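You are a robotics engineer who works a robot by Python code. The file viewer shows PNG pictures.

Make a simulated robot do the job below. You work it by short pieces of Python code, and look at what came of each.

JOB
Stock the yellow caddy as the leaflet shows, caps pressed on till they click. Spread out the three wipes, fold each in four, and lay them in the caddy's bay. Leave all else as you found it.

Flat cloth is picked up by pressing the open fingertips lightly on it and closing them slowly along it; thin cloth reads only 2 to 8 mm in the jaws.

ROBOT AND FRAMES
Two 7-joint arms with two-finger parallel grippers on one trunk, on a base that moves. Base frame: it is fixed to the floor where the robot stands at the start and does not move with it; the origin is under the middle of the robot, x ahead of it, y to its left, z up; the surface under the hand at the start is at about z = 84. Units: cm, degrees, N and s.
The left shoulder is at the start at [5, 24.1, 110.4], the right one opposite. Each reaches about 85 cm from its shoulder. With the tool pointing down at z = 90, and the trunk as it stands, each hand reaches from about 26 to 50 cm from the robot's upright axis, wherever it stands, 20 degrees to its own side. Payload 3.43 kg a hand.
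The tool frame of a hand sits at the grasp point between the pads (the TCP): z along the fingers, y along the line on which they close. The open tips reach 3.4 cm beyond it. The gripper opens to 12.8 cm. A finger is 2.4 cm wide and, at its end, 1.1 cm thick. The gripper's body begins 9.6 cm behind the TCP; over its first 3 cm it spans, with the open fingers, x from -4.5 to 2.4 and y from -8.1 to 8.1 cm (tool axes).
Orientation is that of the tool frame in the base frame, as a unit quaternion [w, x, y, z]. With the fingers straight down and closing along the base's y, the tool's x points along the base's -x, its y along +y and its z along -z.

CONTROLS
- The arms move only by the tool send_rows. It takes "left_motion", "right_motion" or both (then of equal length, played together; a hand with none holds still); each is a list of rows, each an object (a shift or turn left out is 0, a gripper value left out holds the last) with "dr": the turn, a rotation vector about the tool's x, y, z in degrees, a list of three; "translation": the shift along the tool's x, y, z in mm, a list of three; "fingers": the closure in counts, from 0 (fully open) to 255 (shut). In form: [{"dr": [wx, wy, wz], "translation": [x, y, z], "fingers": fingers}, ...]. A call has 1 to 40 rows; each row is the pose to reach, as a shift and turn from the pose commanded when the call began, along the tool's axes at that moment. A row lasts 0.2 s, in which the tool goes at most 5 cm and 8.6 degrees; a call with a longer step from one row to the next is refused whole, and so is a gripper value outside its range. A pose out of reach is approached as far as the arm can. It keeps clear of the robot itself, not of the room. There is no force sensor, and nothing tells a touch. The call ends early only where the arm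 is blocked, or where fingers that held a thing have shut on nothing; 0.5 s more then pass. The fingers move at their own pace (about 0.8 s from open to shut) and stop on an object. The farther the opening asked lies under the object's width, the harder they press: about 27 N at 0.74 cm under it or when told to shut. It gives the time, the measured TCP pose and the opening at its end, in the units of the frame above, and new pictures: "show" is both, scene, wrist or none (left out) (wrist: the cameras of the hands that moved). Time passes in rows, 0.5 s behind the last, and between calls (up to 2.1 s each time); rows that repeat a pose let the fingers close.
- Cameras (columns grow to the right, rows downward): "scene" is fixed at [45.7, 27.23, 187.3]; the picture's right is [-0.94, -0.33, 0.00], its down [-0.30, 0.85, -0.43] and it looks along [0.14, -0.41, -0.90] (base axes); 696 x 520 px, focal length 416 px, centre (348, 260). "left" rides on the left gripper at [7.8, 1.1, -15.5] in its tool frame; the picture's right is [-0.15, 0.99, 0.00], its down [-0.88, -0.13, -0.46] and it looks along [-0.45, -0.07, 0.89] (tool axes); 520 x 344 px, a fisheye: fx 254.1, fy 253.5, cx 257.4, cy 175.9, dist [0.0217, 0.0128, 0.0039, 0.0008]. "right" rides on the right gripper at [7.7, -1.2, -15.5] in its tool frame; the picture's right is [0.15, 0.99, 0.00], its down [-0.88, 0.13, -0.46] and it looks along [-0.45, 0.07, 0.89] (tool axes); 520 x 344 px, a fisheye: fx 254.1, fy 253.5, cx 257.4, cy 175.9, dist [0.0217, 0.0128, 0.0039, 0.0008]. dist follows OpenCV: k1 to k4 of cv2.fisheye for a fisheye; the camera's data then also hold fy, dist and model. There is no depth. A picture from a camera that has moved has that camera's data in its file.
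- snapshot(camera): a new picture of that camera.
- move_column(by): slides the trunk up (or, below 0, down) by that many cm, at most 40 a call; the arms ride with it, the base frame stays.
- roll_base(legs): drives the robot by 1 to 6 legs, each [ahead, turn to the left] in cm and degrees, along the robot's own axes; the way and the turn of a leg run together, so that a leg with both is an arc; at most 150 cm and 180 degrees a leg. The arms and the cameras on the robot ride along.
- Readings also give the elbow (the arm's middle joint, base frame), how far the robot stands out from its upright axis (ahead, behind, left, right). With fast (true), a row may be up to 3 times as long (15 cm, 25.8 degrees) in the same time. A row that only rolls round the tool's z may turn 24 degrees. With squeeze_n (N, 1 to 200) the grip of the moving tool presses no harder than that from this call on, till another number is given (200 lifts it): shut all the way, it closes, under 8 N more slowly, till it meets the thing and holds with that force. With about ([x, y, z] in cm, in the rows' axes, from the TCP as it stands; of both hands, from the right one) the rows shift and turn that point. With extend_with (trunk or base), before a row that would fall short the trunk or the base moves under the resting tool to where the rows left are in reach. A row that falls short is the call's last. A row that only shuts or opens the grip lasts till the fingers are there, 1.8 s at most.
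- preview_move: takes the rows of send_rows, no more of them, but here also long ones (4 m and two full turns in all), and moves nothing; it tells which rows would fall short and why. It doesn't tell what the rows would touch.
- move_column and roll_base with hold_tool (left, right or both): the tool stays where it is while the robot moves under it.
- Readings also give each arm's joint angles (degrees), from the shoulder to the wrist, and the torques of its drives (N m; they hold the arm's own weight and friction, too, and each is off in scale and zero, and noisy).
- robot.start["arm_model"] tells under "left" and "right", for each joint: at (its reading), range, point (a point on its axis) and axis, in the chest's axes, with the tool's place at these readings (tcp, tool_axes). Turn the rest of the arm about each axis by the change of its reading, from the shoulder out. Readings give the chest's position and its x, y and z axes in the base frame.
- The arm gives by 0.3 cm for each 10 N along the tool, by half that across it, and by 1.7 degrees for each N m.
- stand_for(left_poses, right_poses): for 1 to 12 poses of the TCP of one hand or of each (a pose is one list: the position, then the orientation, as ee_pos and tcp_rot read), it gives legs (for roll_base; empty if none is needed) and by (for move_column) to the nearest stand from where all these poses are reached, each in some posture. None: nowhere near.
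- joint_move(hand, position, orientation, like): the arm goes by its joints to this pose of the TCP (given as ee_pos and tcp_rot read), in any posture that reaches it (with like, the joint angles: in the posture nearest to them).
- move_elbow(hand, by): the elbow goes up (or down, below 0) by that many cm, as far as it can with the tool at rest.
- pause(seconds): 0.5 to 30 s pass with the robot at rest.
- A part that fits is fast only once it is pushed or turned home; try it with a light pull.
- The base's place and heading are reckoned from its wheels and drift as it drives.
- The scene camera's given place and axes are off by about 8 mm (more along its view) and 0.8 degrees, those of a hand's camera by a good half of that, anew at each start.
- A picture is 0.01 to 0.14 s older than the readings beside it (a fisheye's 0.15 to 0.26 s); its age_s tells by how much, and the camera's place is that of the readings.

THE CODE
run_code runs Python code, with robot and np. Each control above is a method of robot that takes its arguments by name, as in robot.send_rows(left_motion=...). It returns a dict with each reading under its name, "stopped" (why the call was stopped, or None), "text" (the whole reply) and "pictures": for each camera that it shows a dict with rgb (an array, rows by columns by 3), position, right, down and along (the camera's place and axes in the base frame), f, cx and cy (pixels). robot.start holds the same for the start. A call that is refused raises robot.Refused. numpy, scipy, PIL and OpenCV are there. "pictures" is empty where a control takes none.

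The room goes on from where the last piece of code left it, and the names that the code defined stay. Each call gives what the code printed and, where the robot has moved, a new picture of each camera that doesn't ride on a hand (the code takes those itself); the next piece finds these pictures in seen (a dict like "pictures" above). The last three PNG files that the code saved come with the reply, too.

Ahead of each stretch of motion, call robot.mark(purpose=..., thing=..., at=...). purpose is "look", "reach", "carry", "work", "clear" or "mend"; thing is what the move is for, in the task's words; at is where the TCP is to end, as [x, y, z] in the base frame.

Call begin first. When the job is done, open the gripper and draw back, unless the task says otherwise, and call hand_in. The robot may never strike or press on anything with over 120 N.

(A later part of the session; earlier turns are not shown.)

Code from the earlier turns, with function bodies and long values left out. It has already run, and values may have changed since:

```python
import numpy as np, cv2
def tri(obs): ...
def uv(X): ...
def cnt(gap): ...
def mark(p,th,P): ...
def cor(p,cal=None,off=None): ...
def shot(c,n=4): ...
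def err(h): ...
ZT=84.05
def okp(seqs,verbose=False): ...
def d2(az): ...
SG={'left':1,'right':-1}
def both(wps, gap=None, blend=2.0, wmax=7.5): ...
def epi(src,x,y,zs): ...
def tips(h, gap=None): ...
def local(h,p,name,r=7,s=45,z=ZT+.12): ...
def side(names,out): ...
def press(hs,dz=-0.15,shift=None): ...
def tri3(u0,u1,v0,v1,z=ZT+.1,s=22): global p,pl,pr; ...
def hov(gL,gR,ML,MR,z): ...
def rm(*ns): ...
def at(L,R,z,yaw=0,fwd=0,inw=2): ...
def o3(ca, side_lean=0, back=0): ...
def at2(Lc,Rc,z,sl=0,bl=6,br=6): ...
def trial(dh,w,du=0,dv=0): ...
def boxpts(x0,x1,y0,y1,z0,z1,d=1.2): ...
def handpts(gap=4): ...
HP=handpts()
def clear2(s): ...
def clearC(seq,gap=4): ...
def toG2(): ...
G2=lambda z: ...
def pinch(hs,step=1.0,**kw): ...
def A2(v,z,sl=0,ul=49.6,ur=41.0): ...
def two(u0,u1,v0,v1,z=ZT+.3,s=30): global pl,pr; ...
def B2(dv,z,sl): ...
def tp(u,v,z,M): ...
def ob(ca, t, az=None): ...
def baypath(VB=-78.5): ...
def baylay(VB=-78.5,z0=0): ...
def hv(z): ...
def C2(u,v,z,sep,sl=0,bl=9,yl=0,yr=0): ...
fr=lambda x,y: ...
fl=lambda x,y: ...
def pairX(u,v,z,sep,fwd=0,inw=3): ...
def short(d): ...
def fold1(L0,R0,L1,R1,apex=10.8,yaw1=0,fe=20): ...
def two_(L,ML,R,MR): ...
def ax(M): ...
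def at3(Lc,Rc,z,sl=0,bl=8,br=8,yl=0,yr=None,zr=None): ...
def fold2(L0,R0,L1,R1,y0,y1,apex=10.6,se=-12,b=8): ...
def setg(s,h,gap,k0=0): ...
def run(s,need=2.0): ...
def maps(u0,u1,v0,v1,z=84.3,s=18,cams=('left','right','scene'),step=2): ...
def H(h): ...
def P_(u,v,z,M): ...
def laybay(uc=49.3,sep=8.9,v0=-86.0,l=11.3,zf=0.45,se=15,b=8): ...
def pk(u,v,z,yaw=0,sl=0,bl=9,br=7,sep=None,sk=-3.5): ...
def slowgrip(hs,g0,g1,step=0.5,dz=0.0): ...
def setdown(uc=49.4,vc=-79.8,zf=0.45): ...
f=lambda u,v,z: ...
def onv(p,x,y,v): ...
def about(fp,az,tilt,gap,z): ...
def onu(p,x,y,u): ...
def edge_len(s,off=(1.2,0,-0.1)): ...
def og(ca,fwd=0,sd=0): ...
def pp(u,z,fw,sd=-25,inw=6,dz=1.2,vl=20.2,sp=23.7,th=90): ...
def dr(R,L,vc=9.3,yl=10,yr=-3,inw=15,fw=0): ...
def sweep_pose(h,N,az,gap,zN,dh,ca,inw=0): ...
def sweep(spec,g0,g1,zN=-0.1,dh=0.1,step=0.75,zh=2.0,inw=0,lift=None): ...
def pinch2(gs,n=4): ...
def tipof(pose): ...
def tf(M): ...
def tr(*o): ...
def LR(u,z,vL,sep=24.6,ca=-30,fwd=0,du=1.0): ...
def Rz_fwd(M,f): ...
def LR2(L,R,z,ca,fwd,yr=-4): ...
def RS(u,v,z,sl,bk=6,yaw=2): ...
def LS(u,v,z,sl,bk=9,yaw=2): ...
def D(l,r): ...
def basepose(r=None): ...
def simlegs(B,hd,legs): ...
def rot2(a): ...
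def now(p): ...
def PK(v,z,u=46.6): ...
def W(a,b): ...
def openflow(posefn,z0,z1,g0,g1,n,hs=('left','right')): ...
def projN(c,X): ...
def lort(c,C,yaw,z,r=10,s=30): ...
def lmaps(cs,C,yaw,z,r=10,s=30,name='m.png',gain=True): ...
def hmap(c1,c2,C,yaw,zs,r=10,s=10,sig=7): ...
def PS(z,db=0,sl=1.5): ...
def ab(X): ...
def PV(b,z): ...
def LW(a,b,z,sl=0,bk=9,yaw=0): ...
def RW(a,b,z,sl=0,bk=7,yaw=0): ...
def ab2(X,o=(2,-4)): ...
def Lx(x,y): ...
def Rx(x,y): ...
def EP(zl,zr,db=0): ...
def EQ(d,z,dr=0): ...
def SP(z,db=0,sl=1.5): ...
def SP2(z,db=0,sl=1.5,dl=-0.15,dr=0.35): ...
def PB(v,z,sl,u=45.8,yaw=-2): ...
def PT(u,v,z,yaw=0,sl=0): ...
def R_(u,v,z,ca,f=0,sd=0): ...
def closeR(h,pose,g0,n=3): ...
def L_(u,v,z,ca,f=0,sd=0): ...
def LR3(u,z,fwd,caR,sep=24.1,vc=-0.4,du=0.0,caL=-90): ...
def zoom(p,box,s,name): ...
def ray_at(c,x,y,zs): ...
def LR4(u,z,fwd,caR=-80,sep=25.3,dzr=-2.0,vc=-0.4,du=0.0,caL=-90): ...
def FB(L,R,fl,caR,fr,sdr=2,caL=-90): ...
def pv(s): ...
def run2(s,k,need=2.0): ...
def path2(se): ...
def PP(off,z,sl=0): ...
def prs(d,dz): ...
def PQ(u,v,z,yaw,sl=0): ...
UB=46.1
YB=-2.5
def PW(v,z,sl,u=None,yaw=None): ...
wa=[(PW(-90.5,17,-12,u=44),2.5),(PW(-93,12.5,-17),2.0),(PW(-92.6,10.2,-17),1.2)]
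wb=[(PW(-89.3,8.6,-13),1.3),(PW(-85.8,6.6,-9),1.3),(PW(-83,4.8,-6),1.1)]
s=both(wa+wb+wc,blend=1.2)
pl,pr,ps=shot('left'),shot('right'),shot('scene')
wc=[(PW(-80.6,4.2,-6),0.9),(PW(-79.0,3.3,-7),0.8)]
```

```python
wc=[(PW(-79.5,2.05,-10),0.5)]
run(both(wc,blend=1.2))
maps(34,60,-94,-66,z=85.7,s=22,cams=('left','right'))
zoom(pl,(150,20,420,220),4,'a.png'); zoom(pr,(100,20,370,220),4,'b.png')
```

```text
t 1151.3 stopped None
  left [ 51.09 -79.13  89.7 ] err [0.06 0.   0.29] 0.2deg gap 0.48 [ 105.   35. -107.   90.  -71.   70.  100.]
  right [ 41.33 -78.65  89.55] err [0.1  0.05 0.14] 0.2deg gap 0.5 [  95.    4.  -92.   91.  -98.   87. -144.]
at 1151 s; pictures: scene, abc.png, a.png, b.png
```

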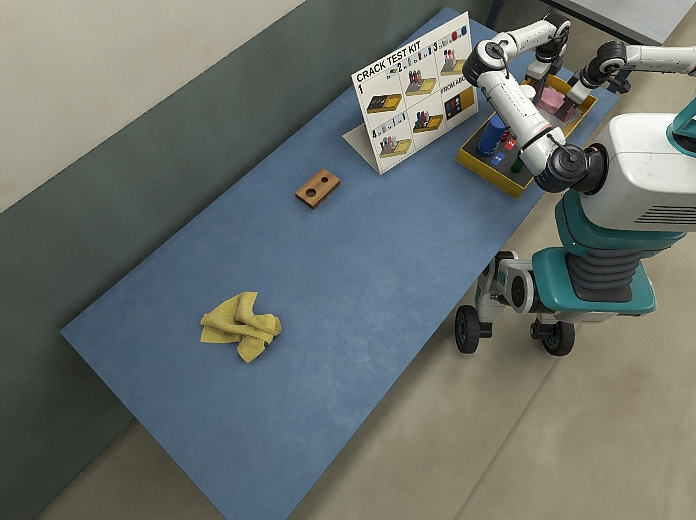

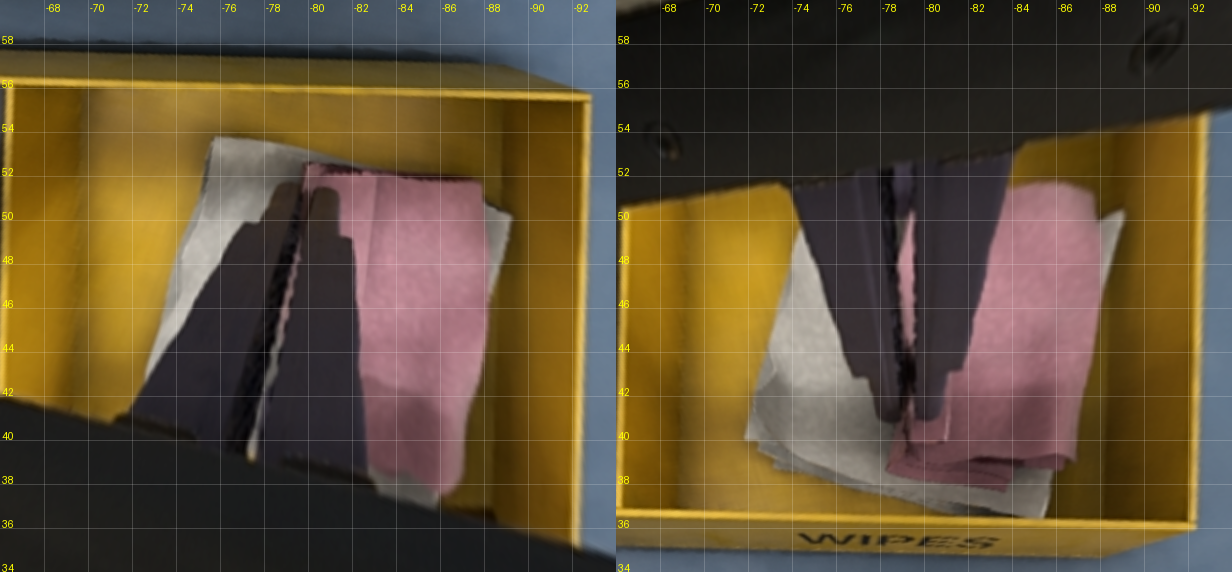

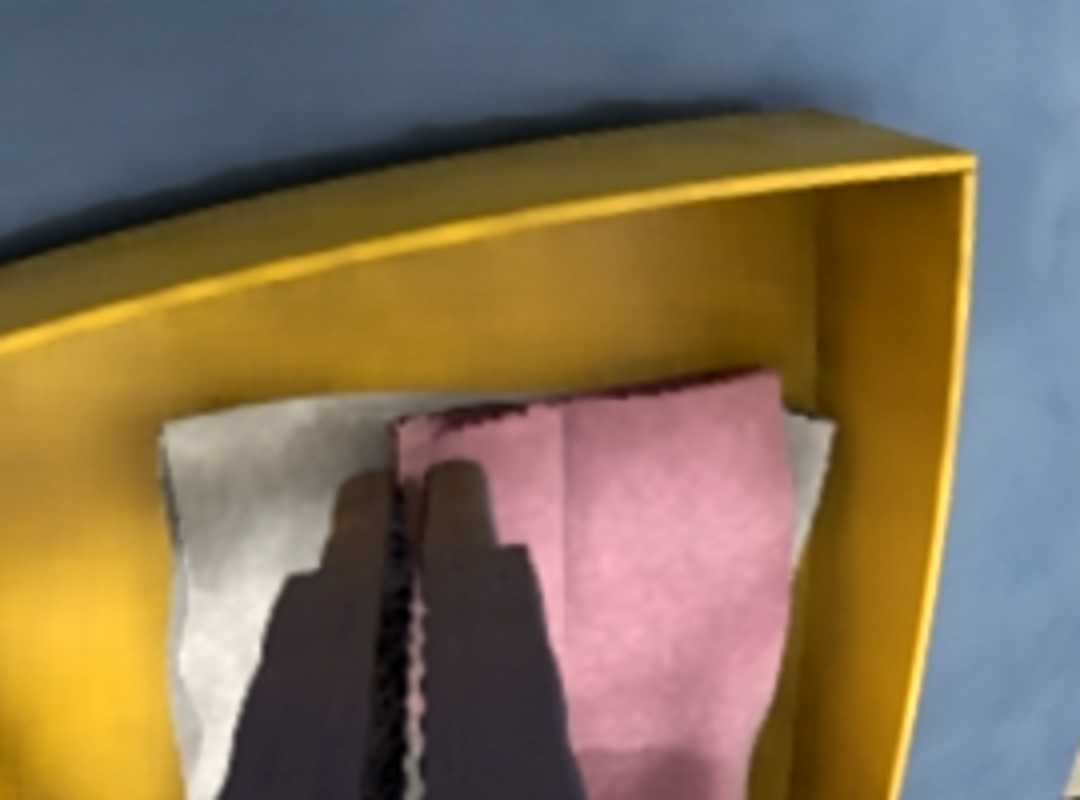

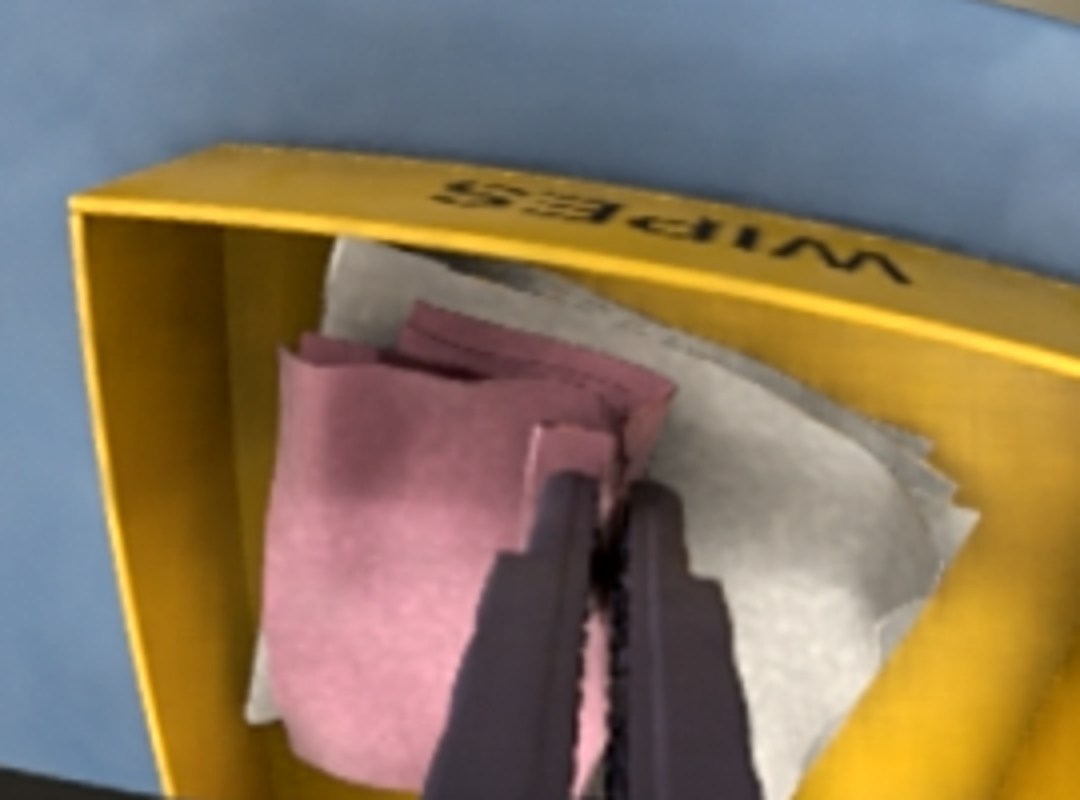

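```python
s={'left':[],'right':[]}
for (g,v,z,sl) in [(0,-79.4,2.6,-9),(1.3,-79.1,2.9,-8),(2.6,-78.5,3.0,-6),(4.0,-77.8,3.1,-4),(4.2,-77.0,3.3,-1),(4.2,-76.2,3.9,2),(4.2,-75.8,5.3,3),(4.2,-76.5,7.3,2),(4.2,-78,9,0)]:
    d=PW(v,z,sl)
    for h in s: s[h].append((d[h][0],d[h][1],cnt(g) if g else 255))
mark('clear','pink wipe',s['left'][-1][0])
run(s)
maps(34,60,-94,-66,z=85.9,s=22,cams=('left','right'))
zoom(pl,(150,20,420,220),4,'a.png'); zoom(pr,(100,20,370,220),4,'b.png')
```

```text
t 1153.5 stopped None
  left [ 51.09 -78.12  96.4 ] err [ 0.07  0.09 -0.01] 0.1deg gap 4.23 [ 110.   29. -105.   79.  -63.   88.   98.]
  right [ 41.31 -77.77  96.43] err [0.08 0.02 0.01] 0.3deg gap 4.26 [  98.    6.  -83.   86.  -86.   92. -150.]
at 1153 s; pictures: scene, abc.png, a.png, b.png
```

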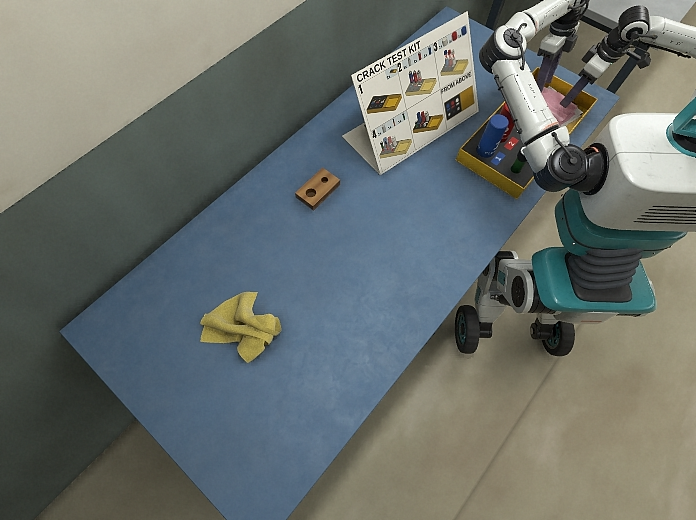

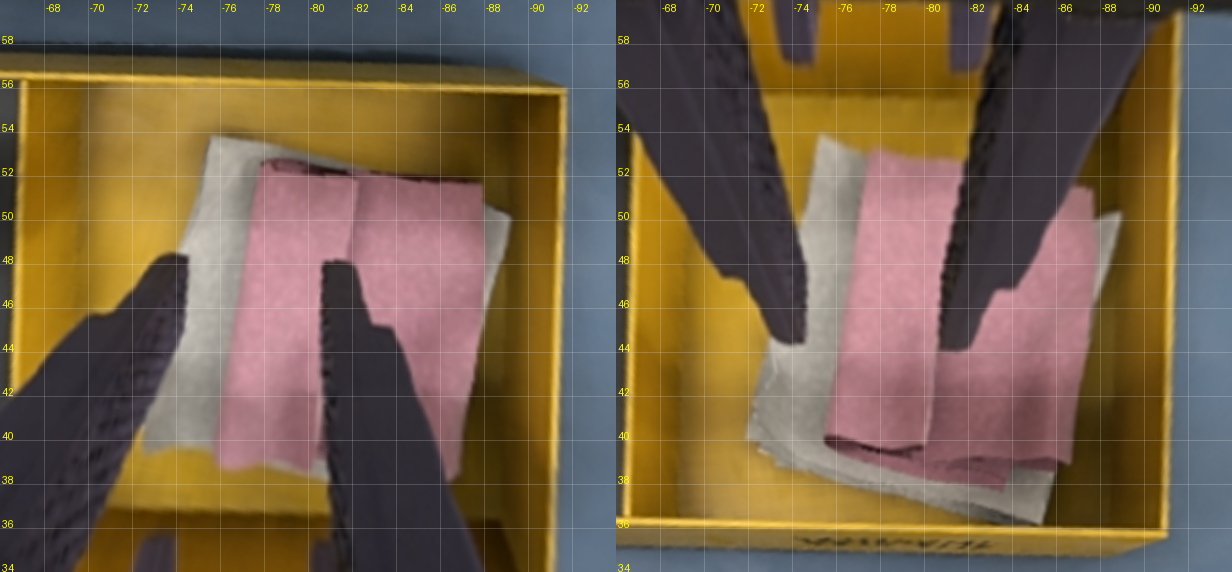

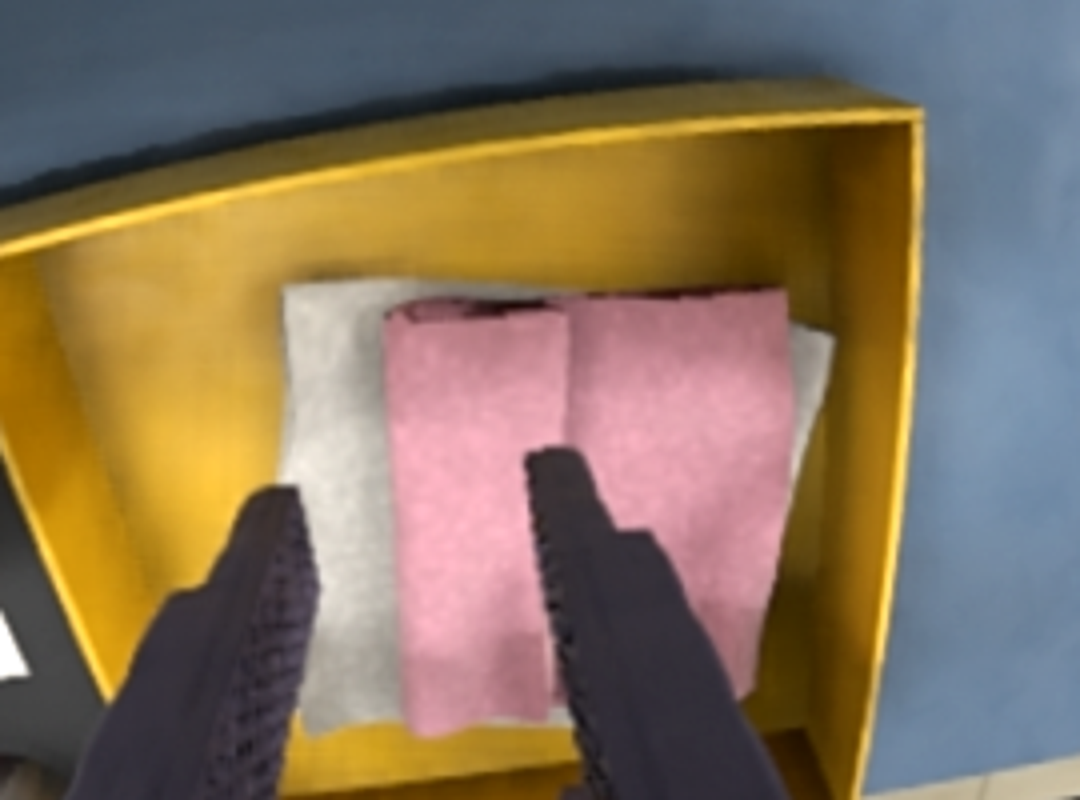

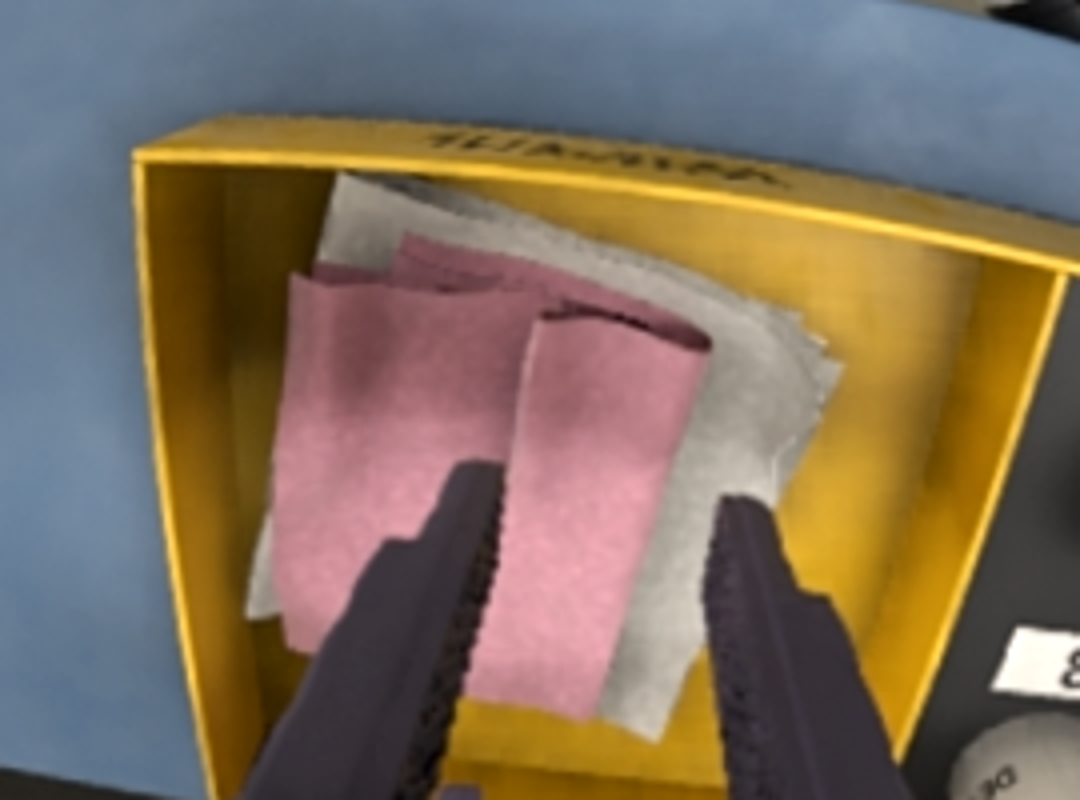

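```python
cl,cr=cor(pl),cor(pr)
def L4(x,y): return (150+x/4,20+y/4)
def R4(x,y): return (100+x/4,20+y/4)
for n,a,b in [('hem near',L4(548,720),R4(537,320)),('upper far',L4(787,288),R4(287,650)),('upper near',L4(750,697),R4(293,272)),('fold near',L4(413,735),R4(710,348)),('fold far',L4(386,316),R4(592,720)),('grey far +v',L4(283,286),R4(657,741)),('grey far -v',L4(835,336),R4(246,617))]:
    X,r=tri([(cl,*a),(cr,*b)]); q=uv(X); print(n,np.round(q[:2],2),round(q[2]-ZT,2),r)
zoom(pl,(235,80,360,120),9,'a.png'); zoom(pr,(160,65,290,120),9,'b.png')
```

```text
hem near [ 39.48 -80.07] 2.86 [0.15, 0.15]
upper far [ 51.62 -87.84] 1.8 [0.17, 0.17]
upper near [ 38.73 -86.5 ] 2.5 [0.15, 0.15]
fold near [ 39.72 -75.81] 2.9 [0.26, 0.26]
fold far [ 52.69 -77.73] 2.42 [0.25, 0.25]
grey far +v [ 53.79 -75.44] 1.9 [0.21, 0.21]
grey far -v [ 50.24 -89.03] 2.06 [0.18, 0.18]
at 1153 s; pictures: a.png, b.png
```

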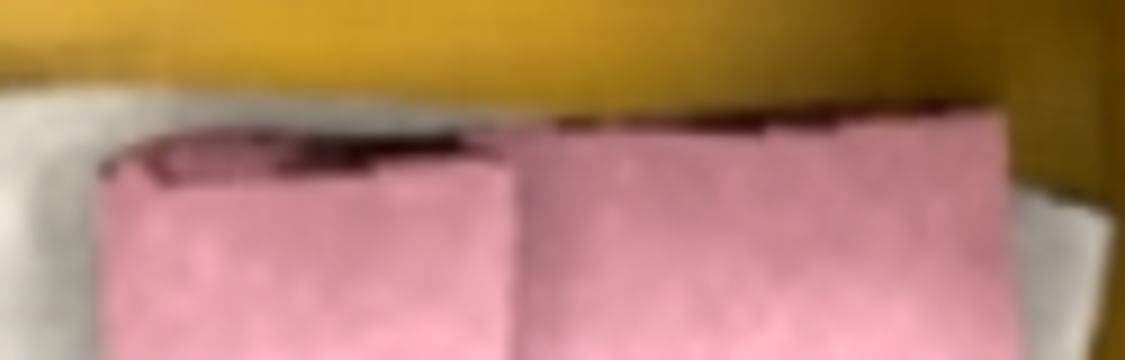

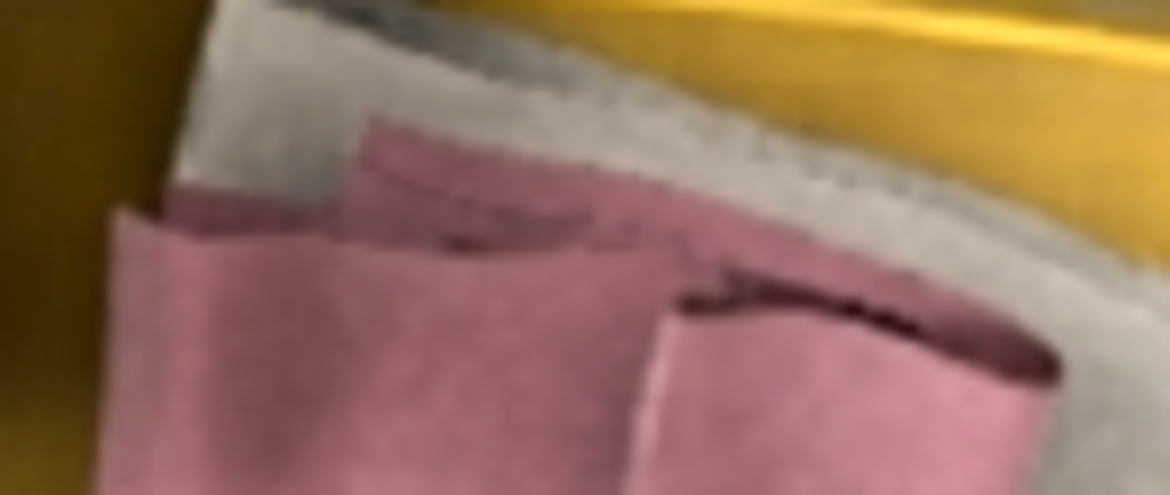

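```python
Y2=-9.0; nb=d2(90+Y2); C0=np.array([45.7,-83.3])
def BR(t,z,sl,zr=None):
    c=C0+nb*t; d=pk(c[0],c[1],z,Y2,sl,9,8,sep=8.8,sk=0)
    if zr is not None: d['right']=pk(c[0],c[1],zr,Y2,sl,9,8,sep=8.8,sk=0)['right']
    return d
w1=[(BR(0,5.0,3),2.0),(BR(0,1.85,4,1.95),1.0)]
w2=[(BR(4.0,1.85,9,1.95),0.8),(BR(7.5,2.0,13,2.1),0.8),(BR(10.0,2.2,15,2.3),0.8),(BR(9.8,4.5,13),1.3),(BR(7,8,6),2.2)]
s=both(w1+w2,blend=0.8); setg(s,'left',0.5); setg(s,'right',0.5)
print(len(s['left']),okp(s),clear2(s).min())
# clearance of the left hand's body to the white can (centre about (52.6,-63.6), r 3.1, top 16.3)
def cancl(s):
    out=[]
    for h in s:
        for P,M,g in s[h]:
            X=P+HP@M.T; Q=np.array([uv(x) for x in X[::3]])
            r=np.hypot(Q[:,0]-52.8,Q[:,1]+63.6)-3.2; dz=Q[:,2]-ZT-16.4
            out.append(np.min(np.where(dz>0,np.hypot(np.maximum(r,0),dz),r)))
    return round(min(out),2)
print(cancl(s))
maps(40,64,-76,-52,z=ZT+16.3,s=22,cams=('left','right'))
```

```text
23 True 3.3
3.24
at 1153 s; pictures: scene, abc.png
```

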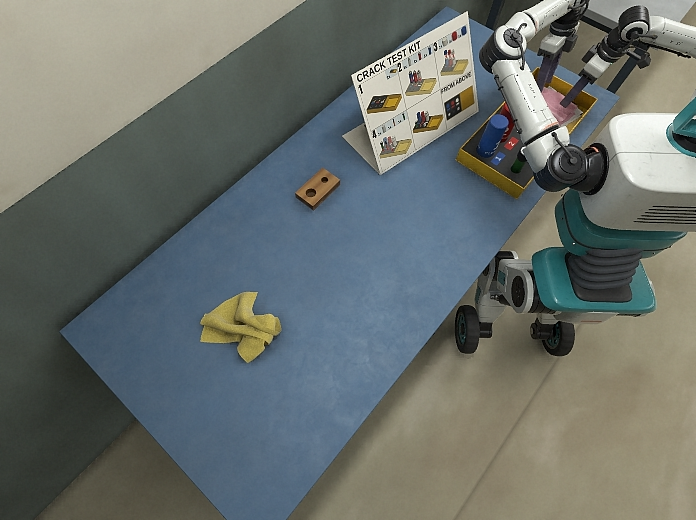

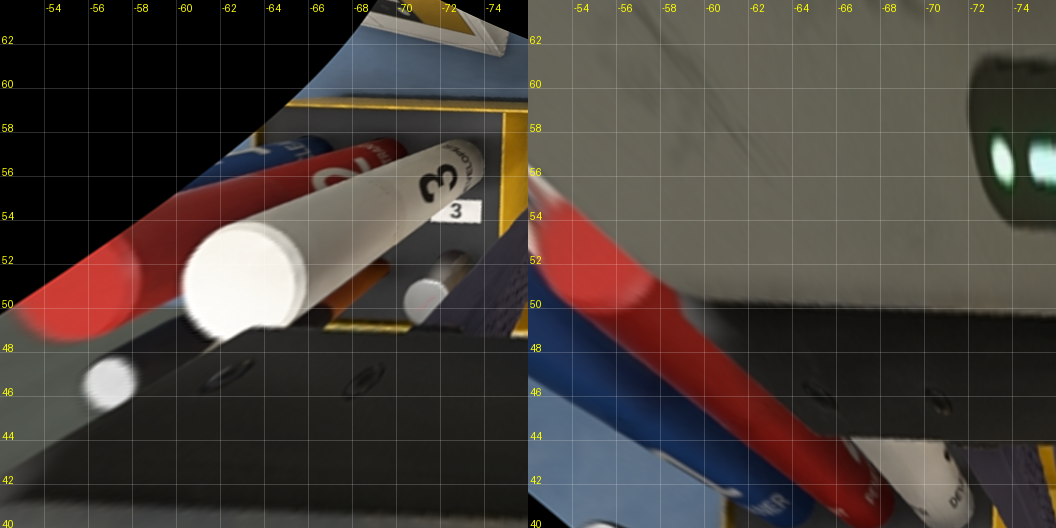

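```python
s=both(w1+w2[:1],blend=0.8)
for h in s: s[h]=[(r[0],r[1],cnt(0.5)) for r in s[h]]
mark('work','pink wipe',w2[2][0]['left'][0])
run(s)
maps(34,60,-94,-66,z=86.2,s=22,cams=('left','right'))
zoom(pl,(130,20,400,220),4,'a.png'); zoom(pr,(120,20,390,220),4,'b.png')
```

```text
t 1156.6 stopped None
  left [ 51.26 -80.59  89.17] err [ 0.07  0.06 -0.03] 0.1deg gap 0.45 [ 101.   16. -107.   61.  -64.   92.   86.]
  right [ 41.53 -79.08  89.31] err [ 0.02  0.04 -0.03] 0.2deg gap 0.53 [  89.   10.  -85.   84.  -87.   84. -149.]
at 1157 s; pictures: scene, abc.png, a.png, b.png
```

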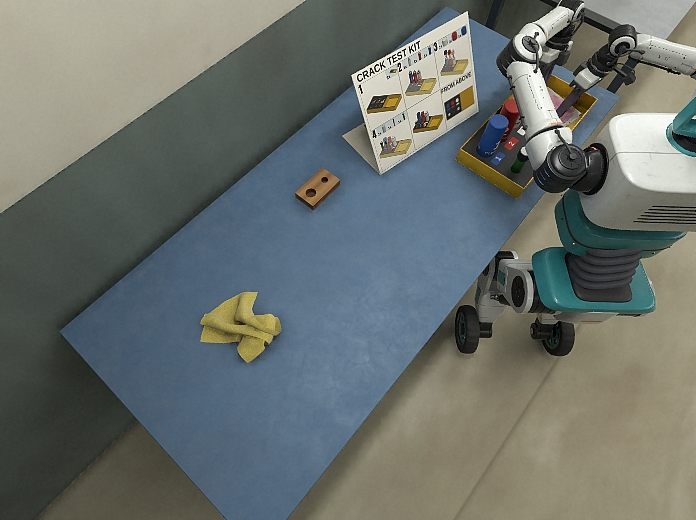

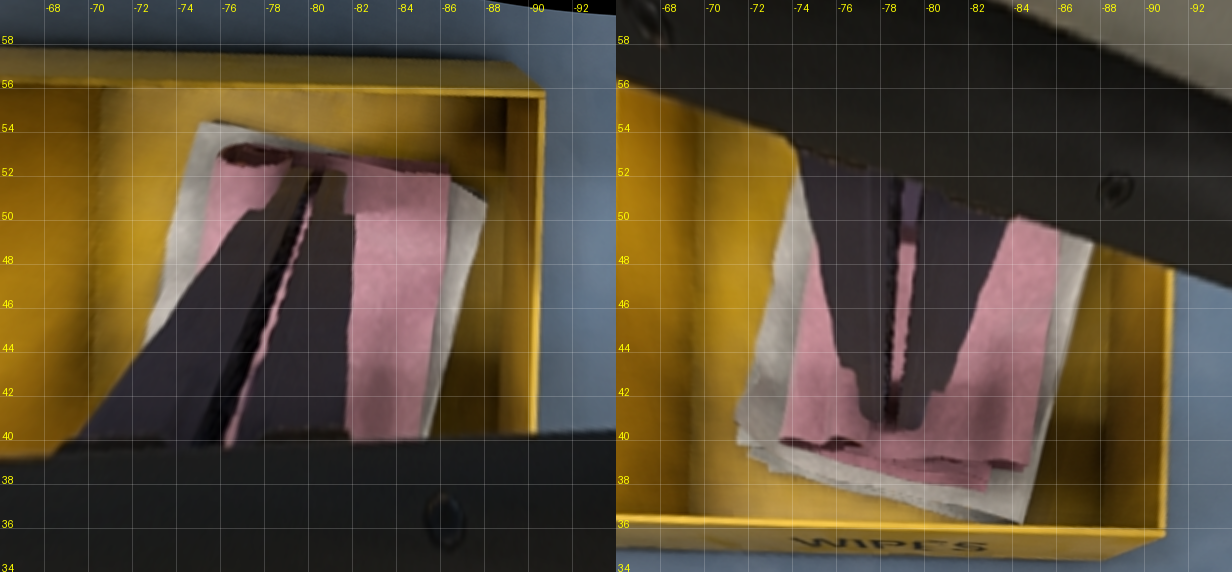

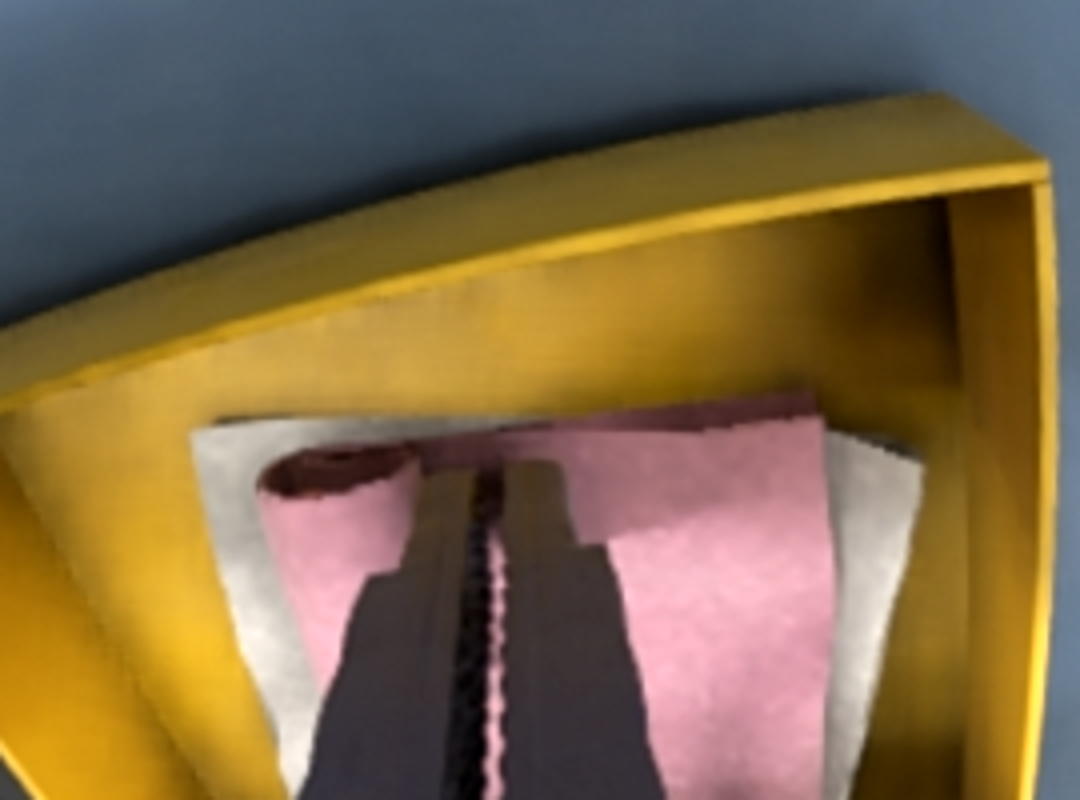

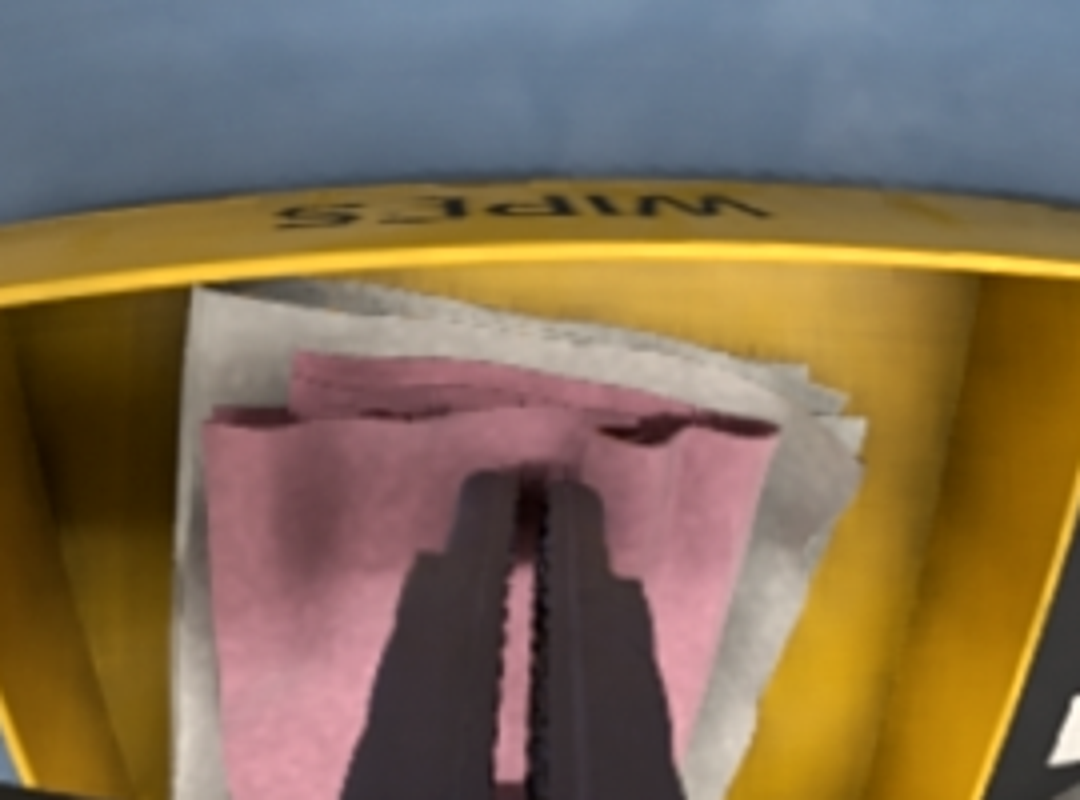

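```python
def PS(tN,g,zN,sl):
    r=g/2+1.1
    return BR(tN+r*np.cos(np.radians(sl)),zN+r*np.sin(np.radians(sl))+0.19,sl)
tN=4.0-1.35; s={h:[] for h in SG}
rows=[(0.5,0.5,1.25,11),(0.5,0.5,0.9,12),(0.5,1.2,0.88,12),(1.2,1.9,0.88,12),(1.9,2.6,0.88,12),(2.6,3.3,0.88,11.5),(3.3,4.0,0.88,11),(4.0,4.7,0.88,10),(4.7,5.4,0.88,9),(5.4,6.1,0.88,8),(6.1,6.6,0.88,7.5),(6.6,6.6,0.88,7),(6.6,6.6,2.0,7),(6.6,6.6,4.2,6),(6.6,6.6,6.8,4)]
for gp,gc,zN,sl in rows:
    d=PS(tN,gp,zN,sl)
    for h in s: s[h].append((*d[h],cnt(gc)))
print(cancl(s))
run(s)
maps(34,60,-94,-66,z=86.0,s=22,cams=('left','right'))
zoom(pl,(130,20,400,220),4,'a.png'); zoom(pr,(120,20,390,220),4,'b.png')
```

```text
4.07
t 1160.6 stopped None
  left [ 51.75 -77.32  94.74] err [0.08 0.03 0.05] 0.2deg gap 6.58 [ 108.   27. -106.   76.  -63.   91.   90.]
  right [ 42.04 -75.78  94.75] err [0.06 0.04 0.04] 0.2deg gap 6.58 [  96.    5.  -83.   86.  -86.   90. -142.]
at 1161 s; pictures: scene, abc.png, a.png, b.png
```

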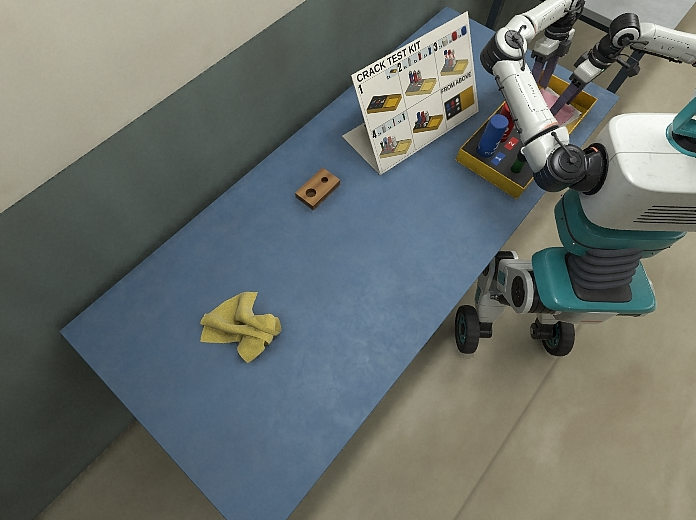

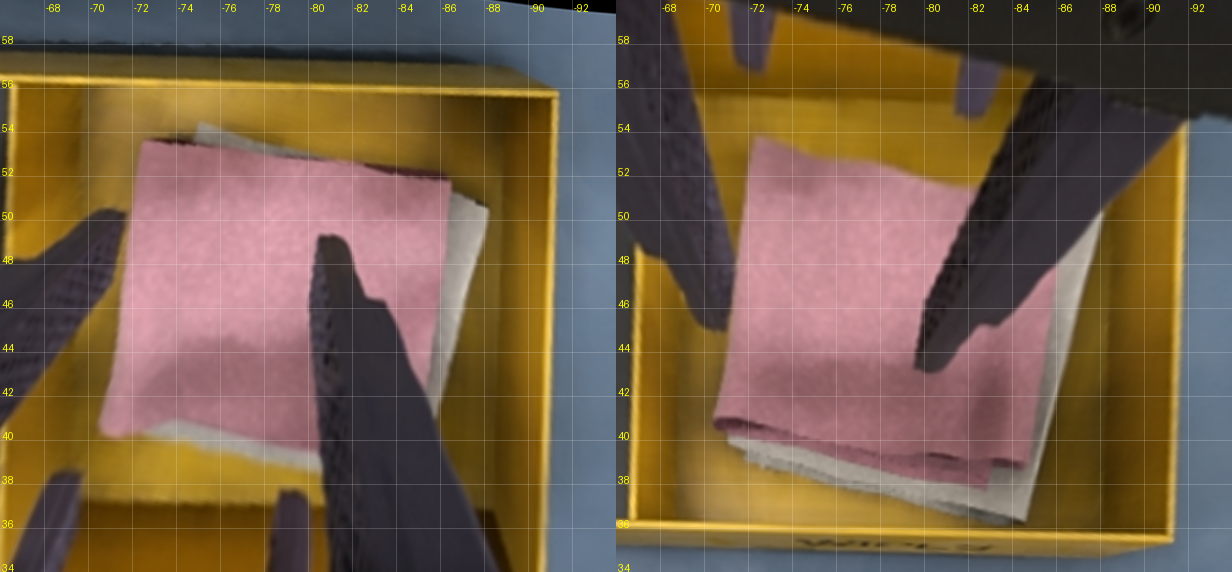

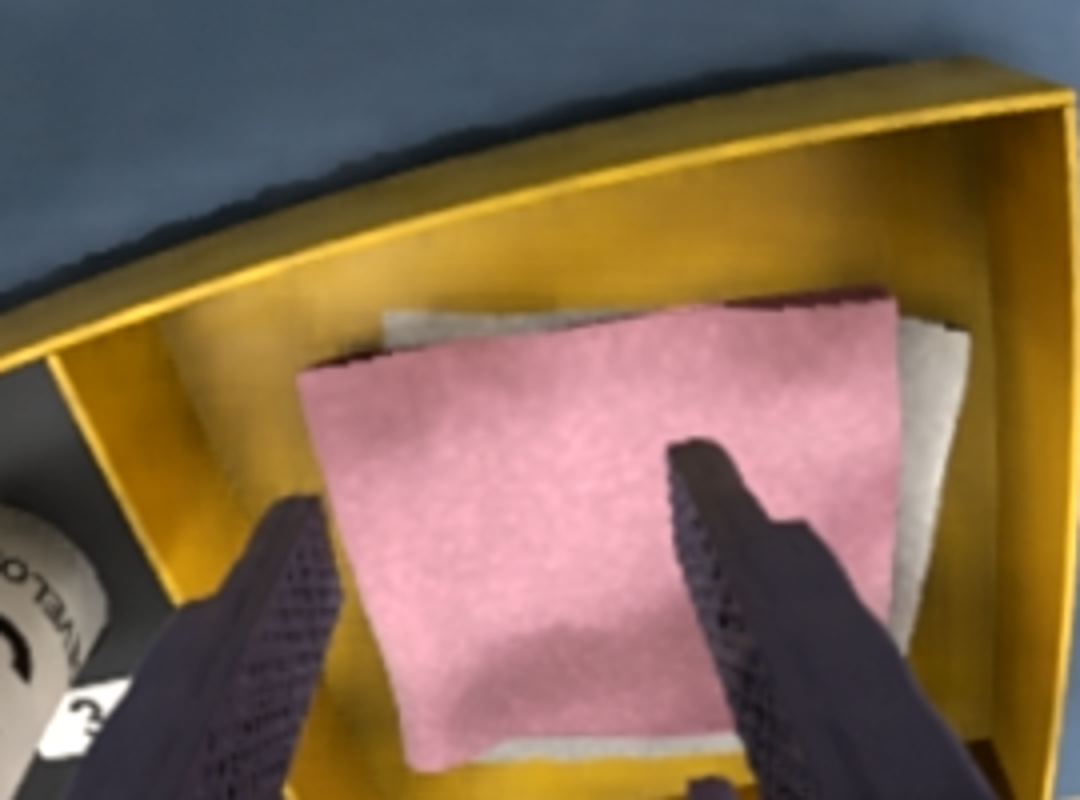

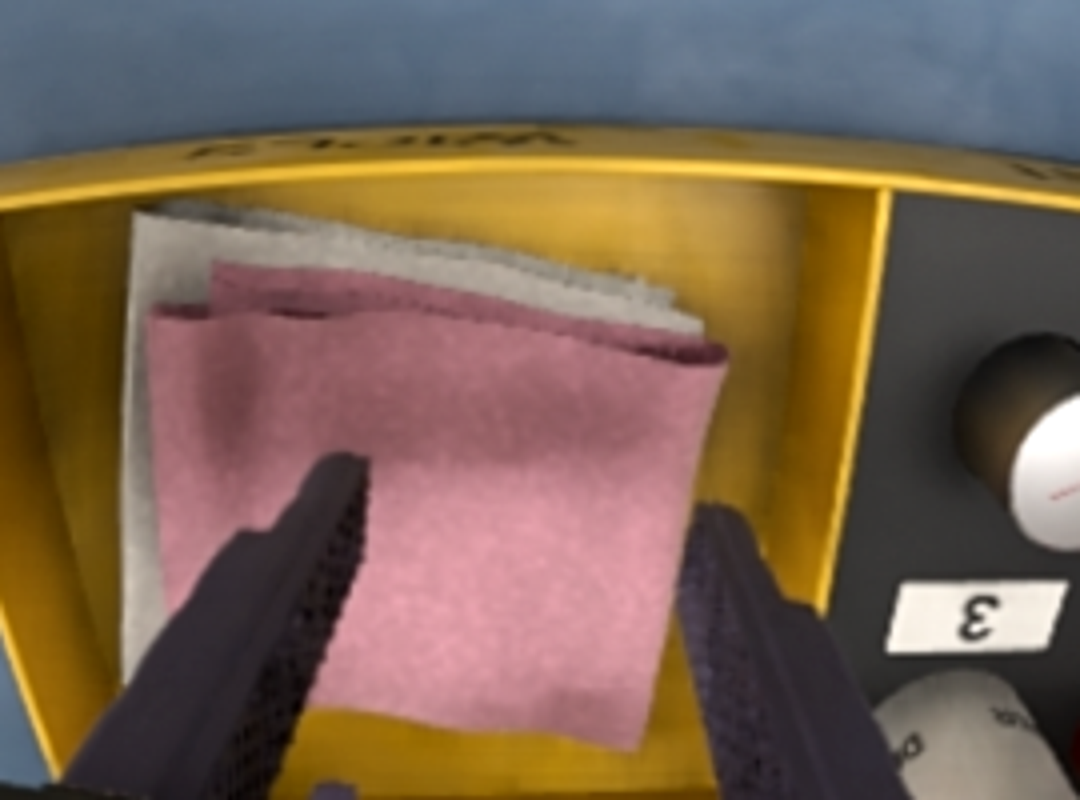

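```python
maps(56,86,21,51,z=84.4,s=34,cams=('scene',))
zoom(ps,(190,280,295,372),10,'a.png')
```

```text
at 1161 s; pictures: abc.png, a.png
```

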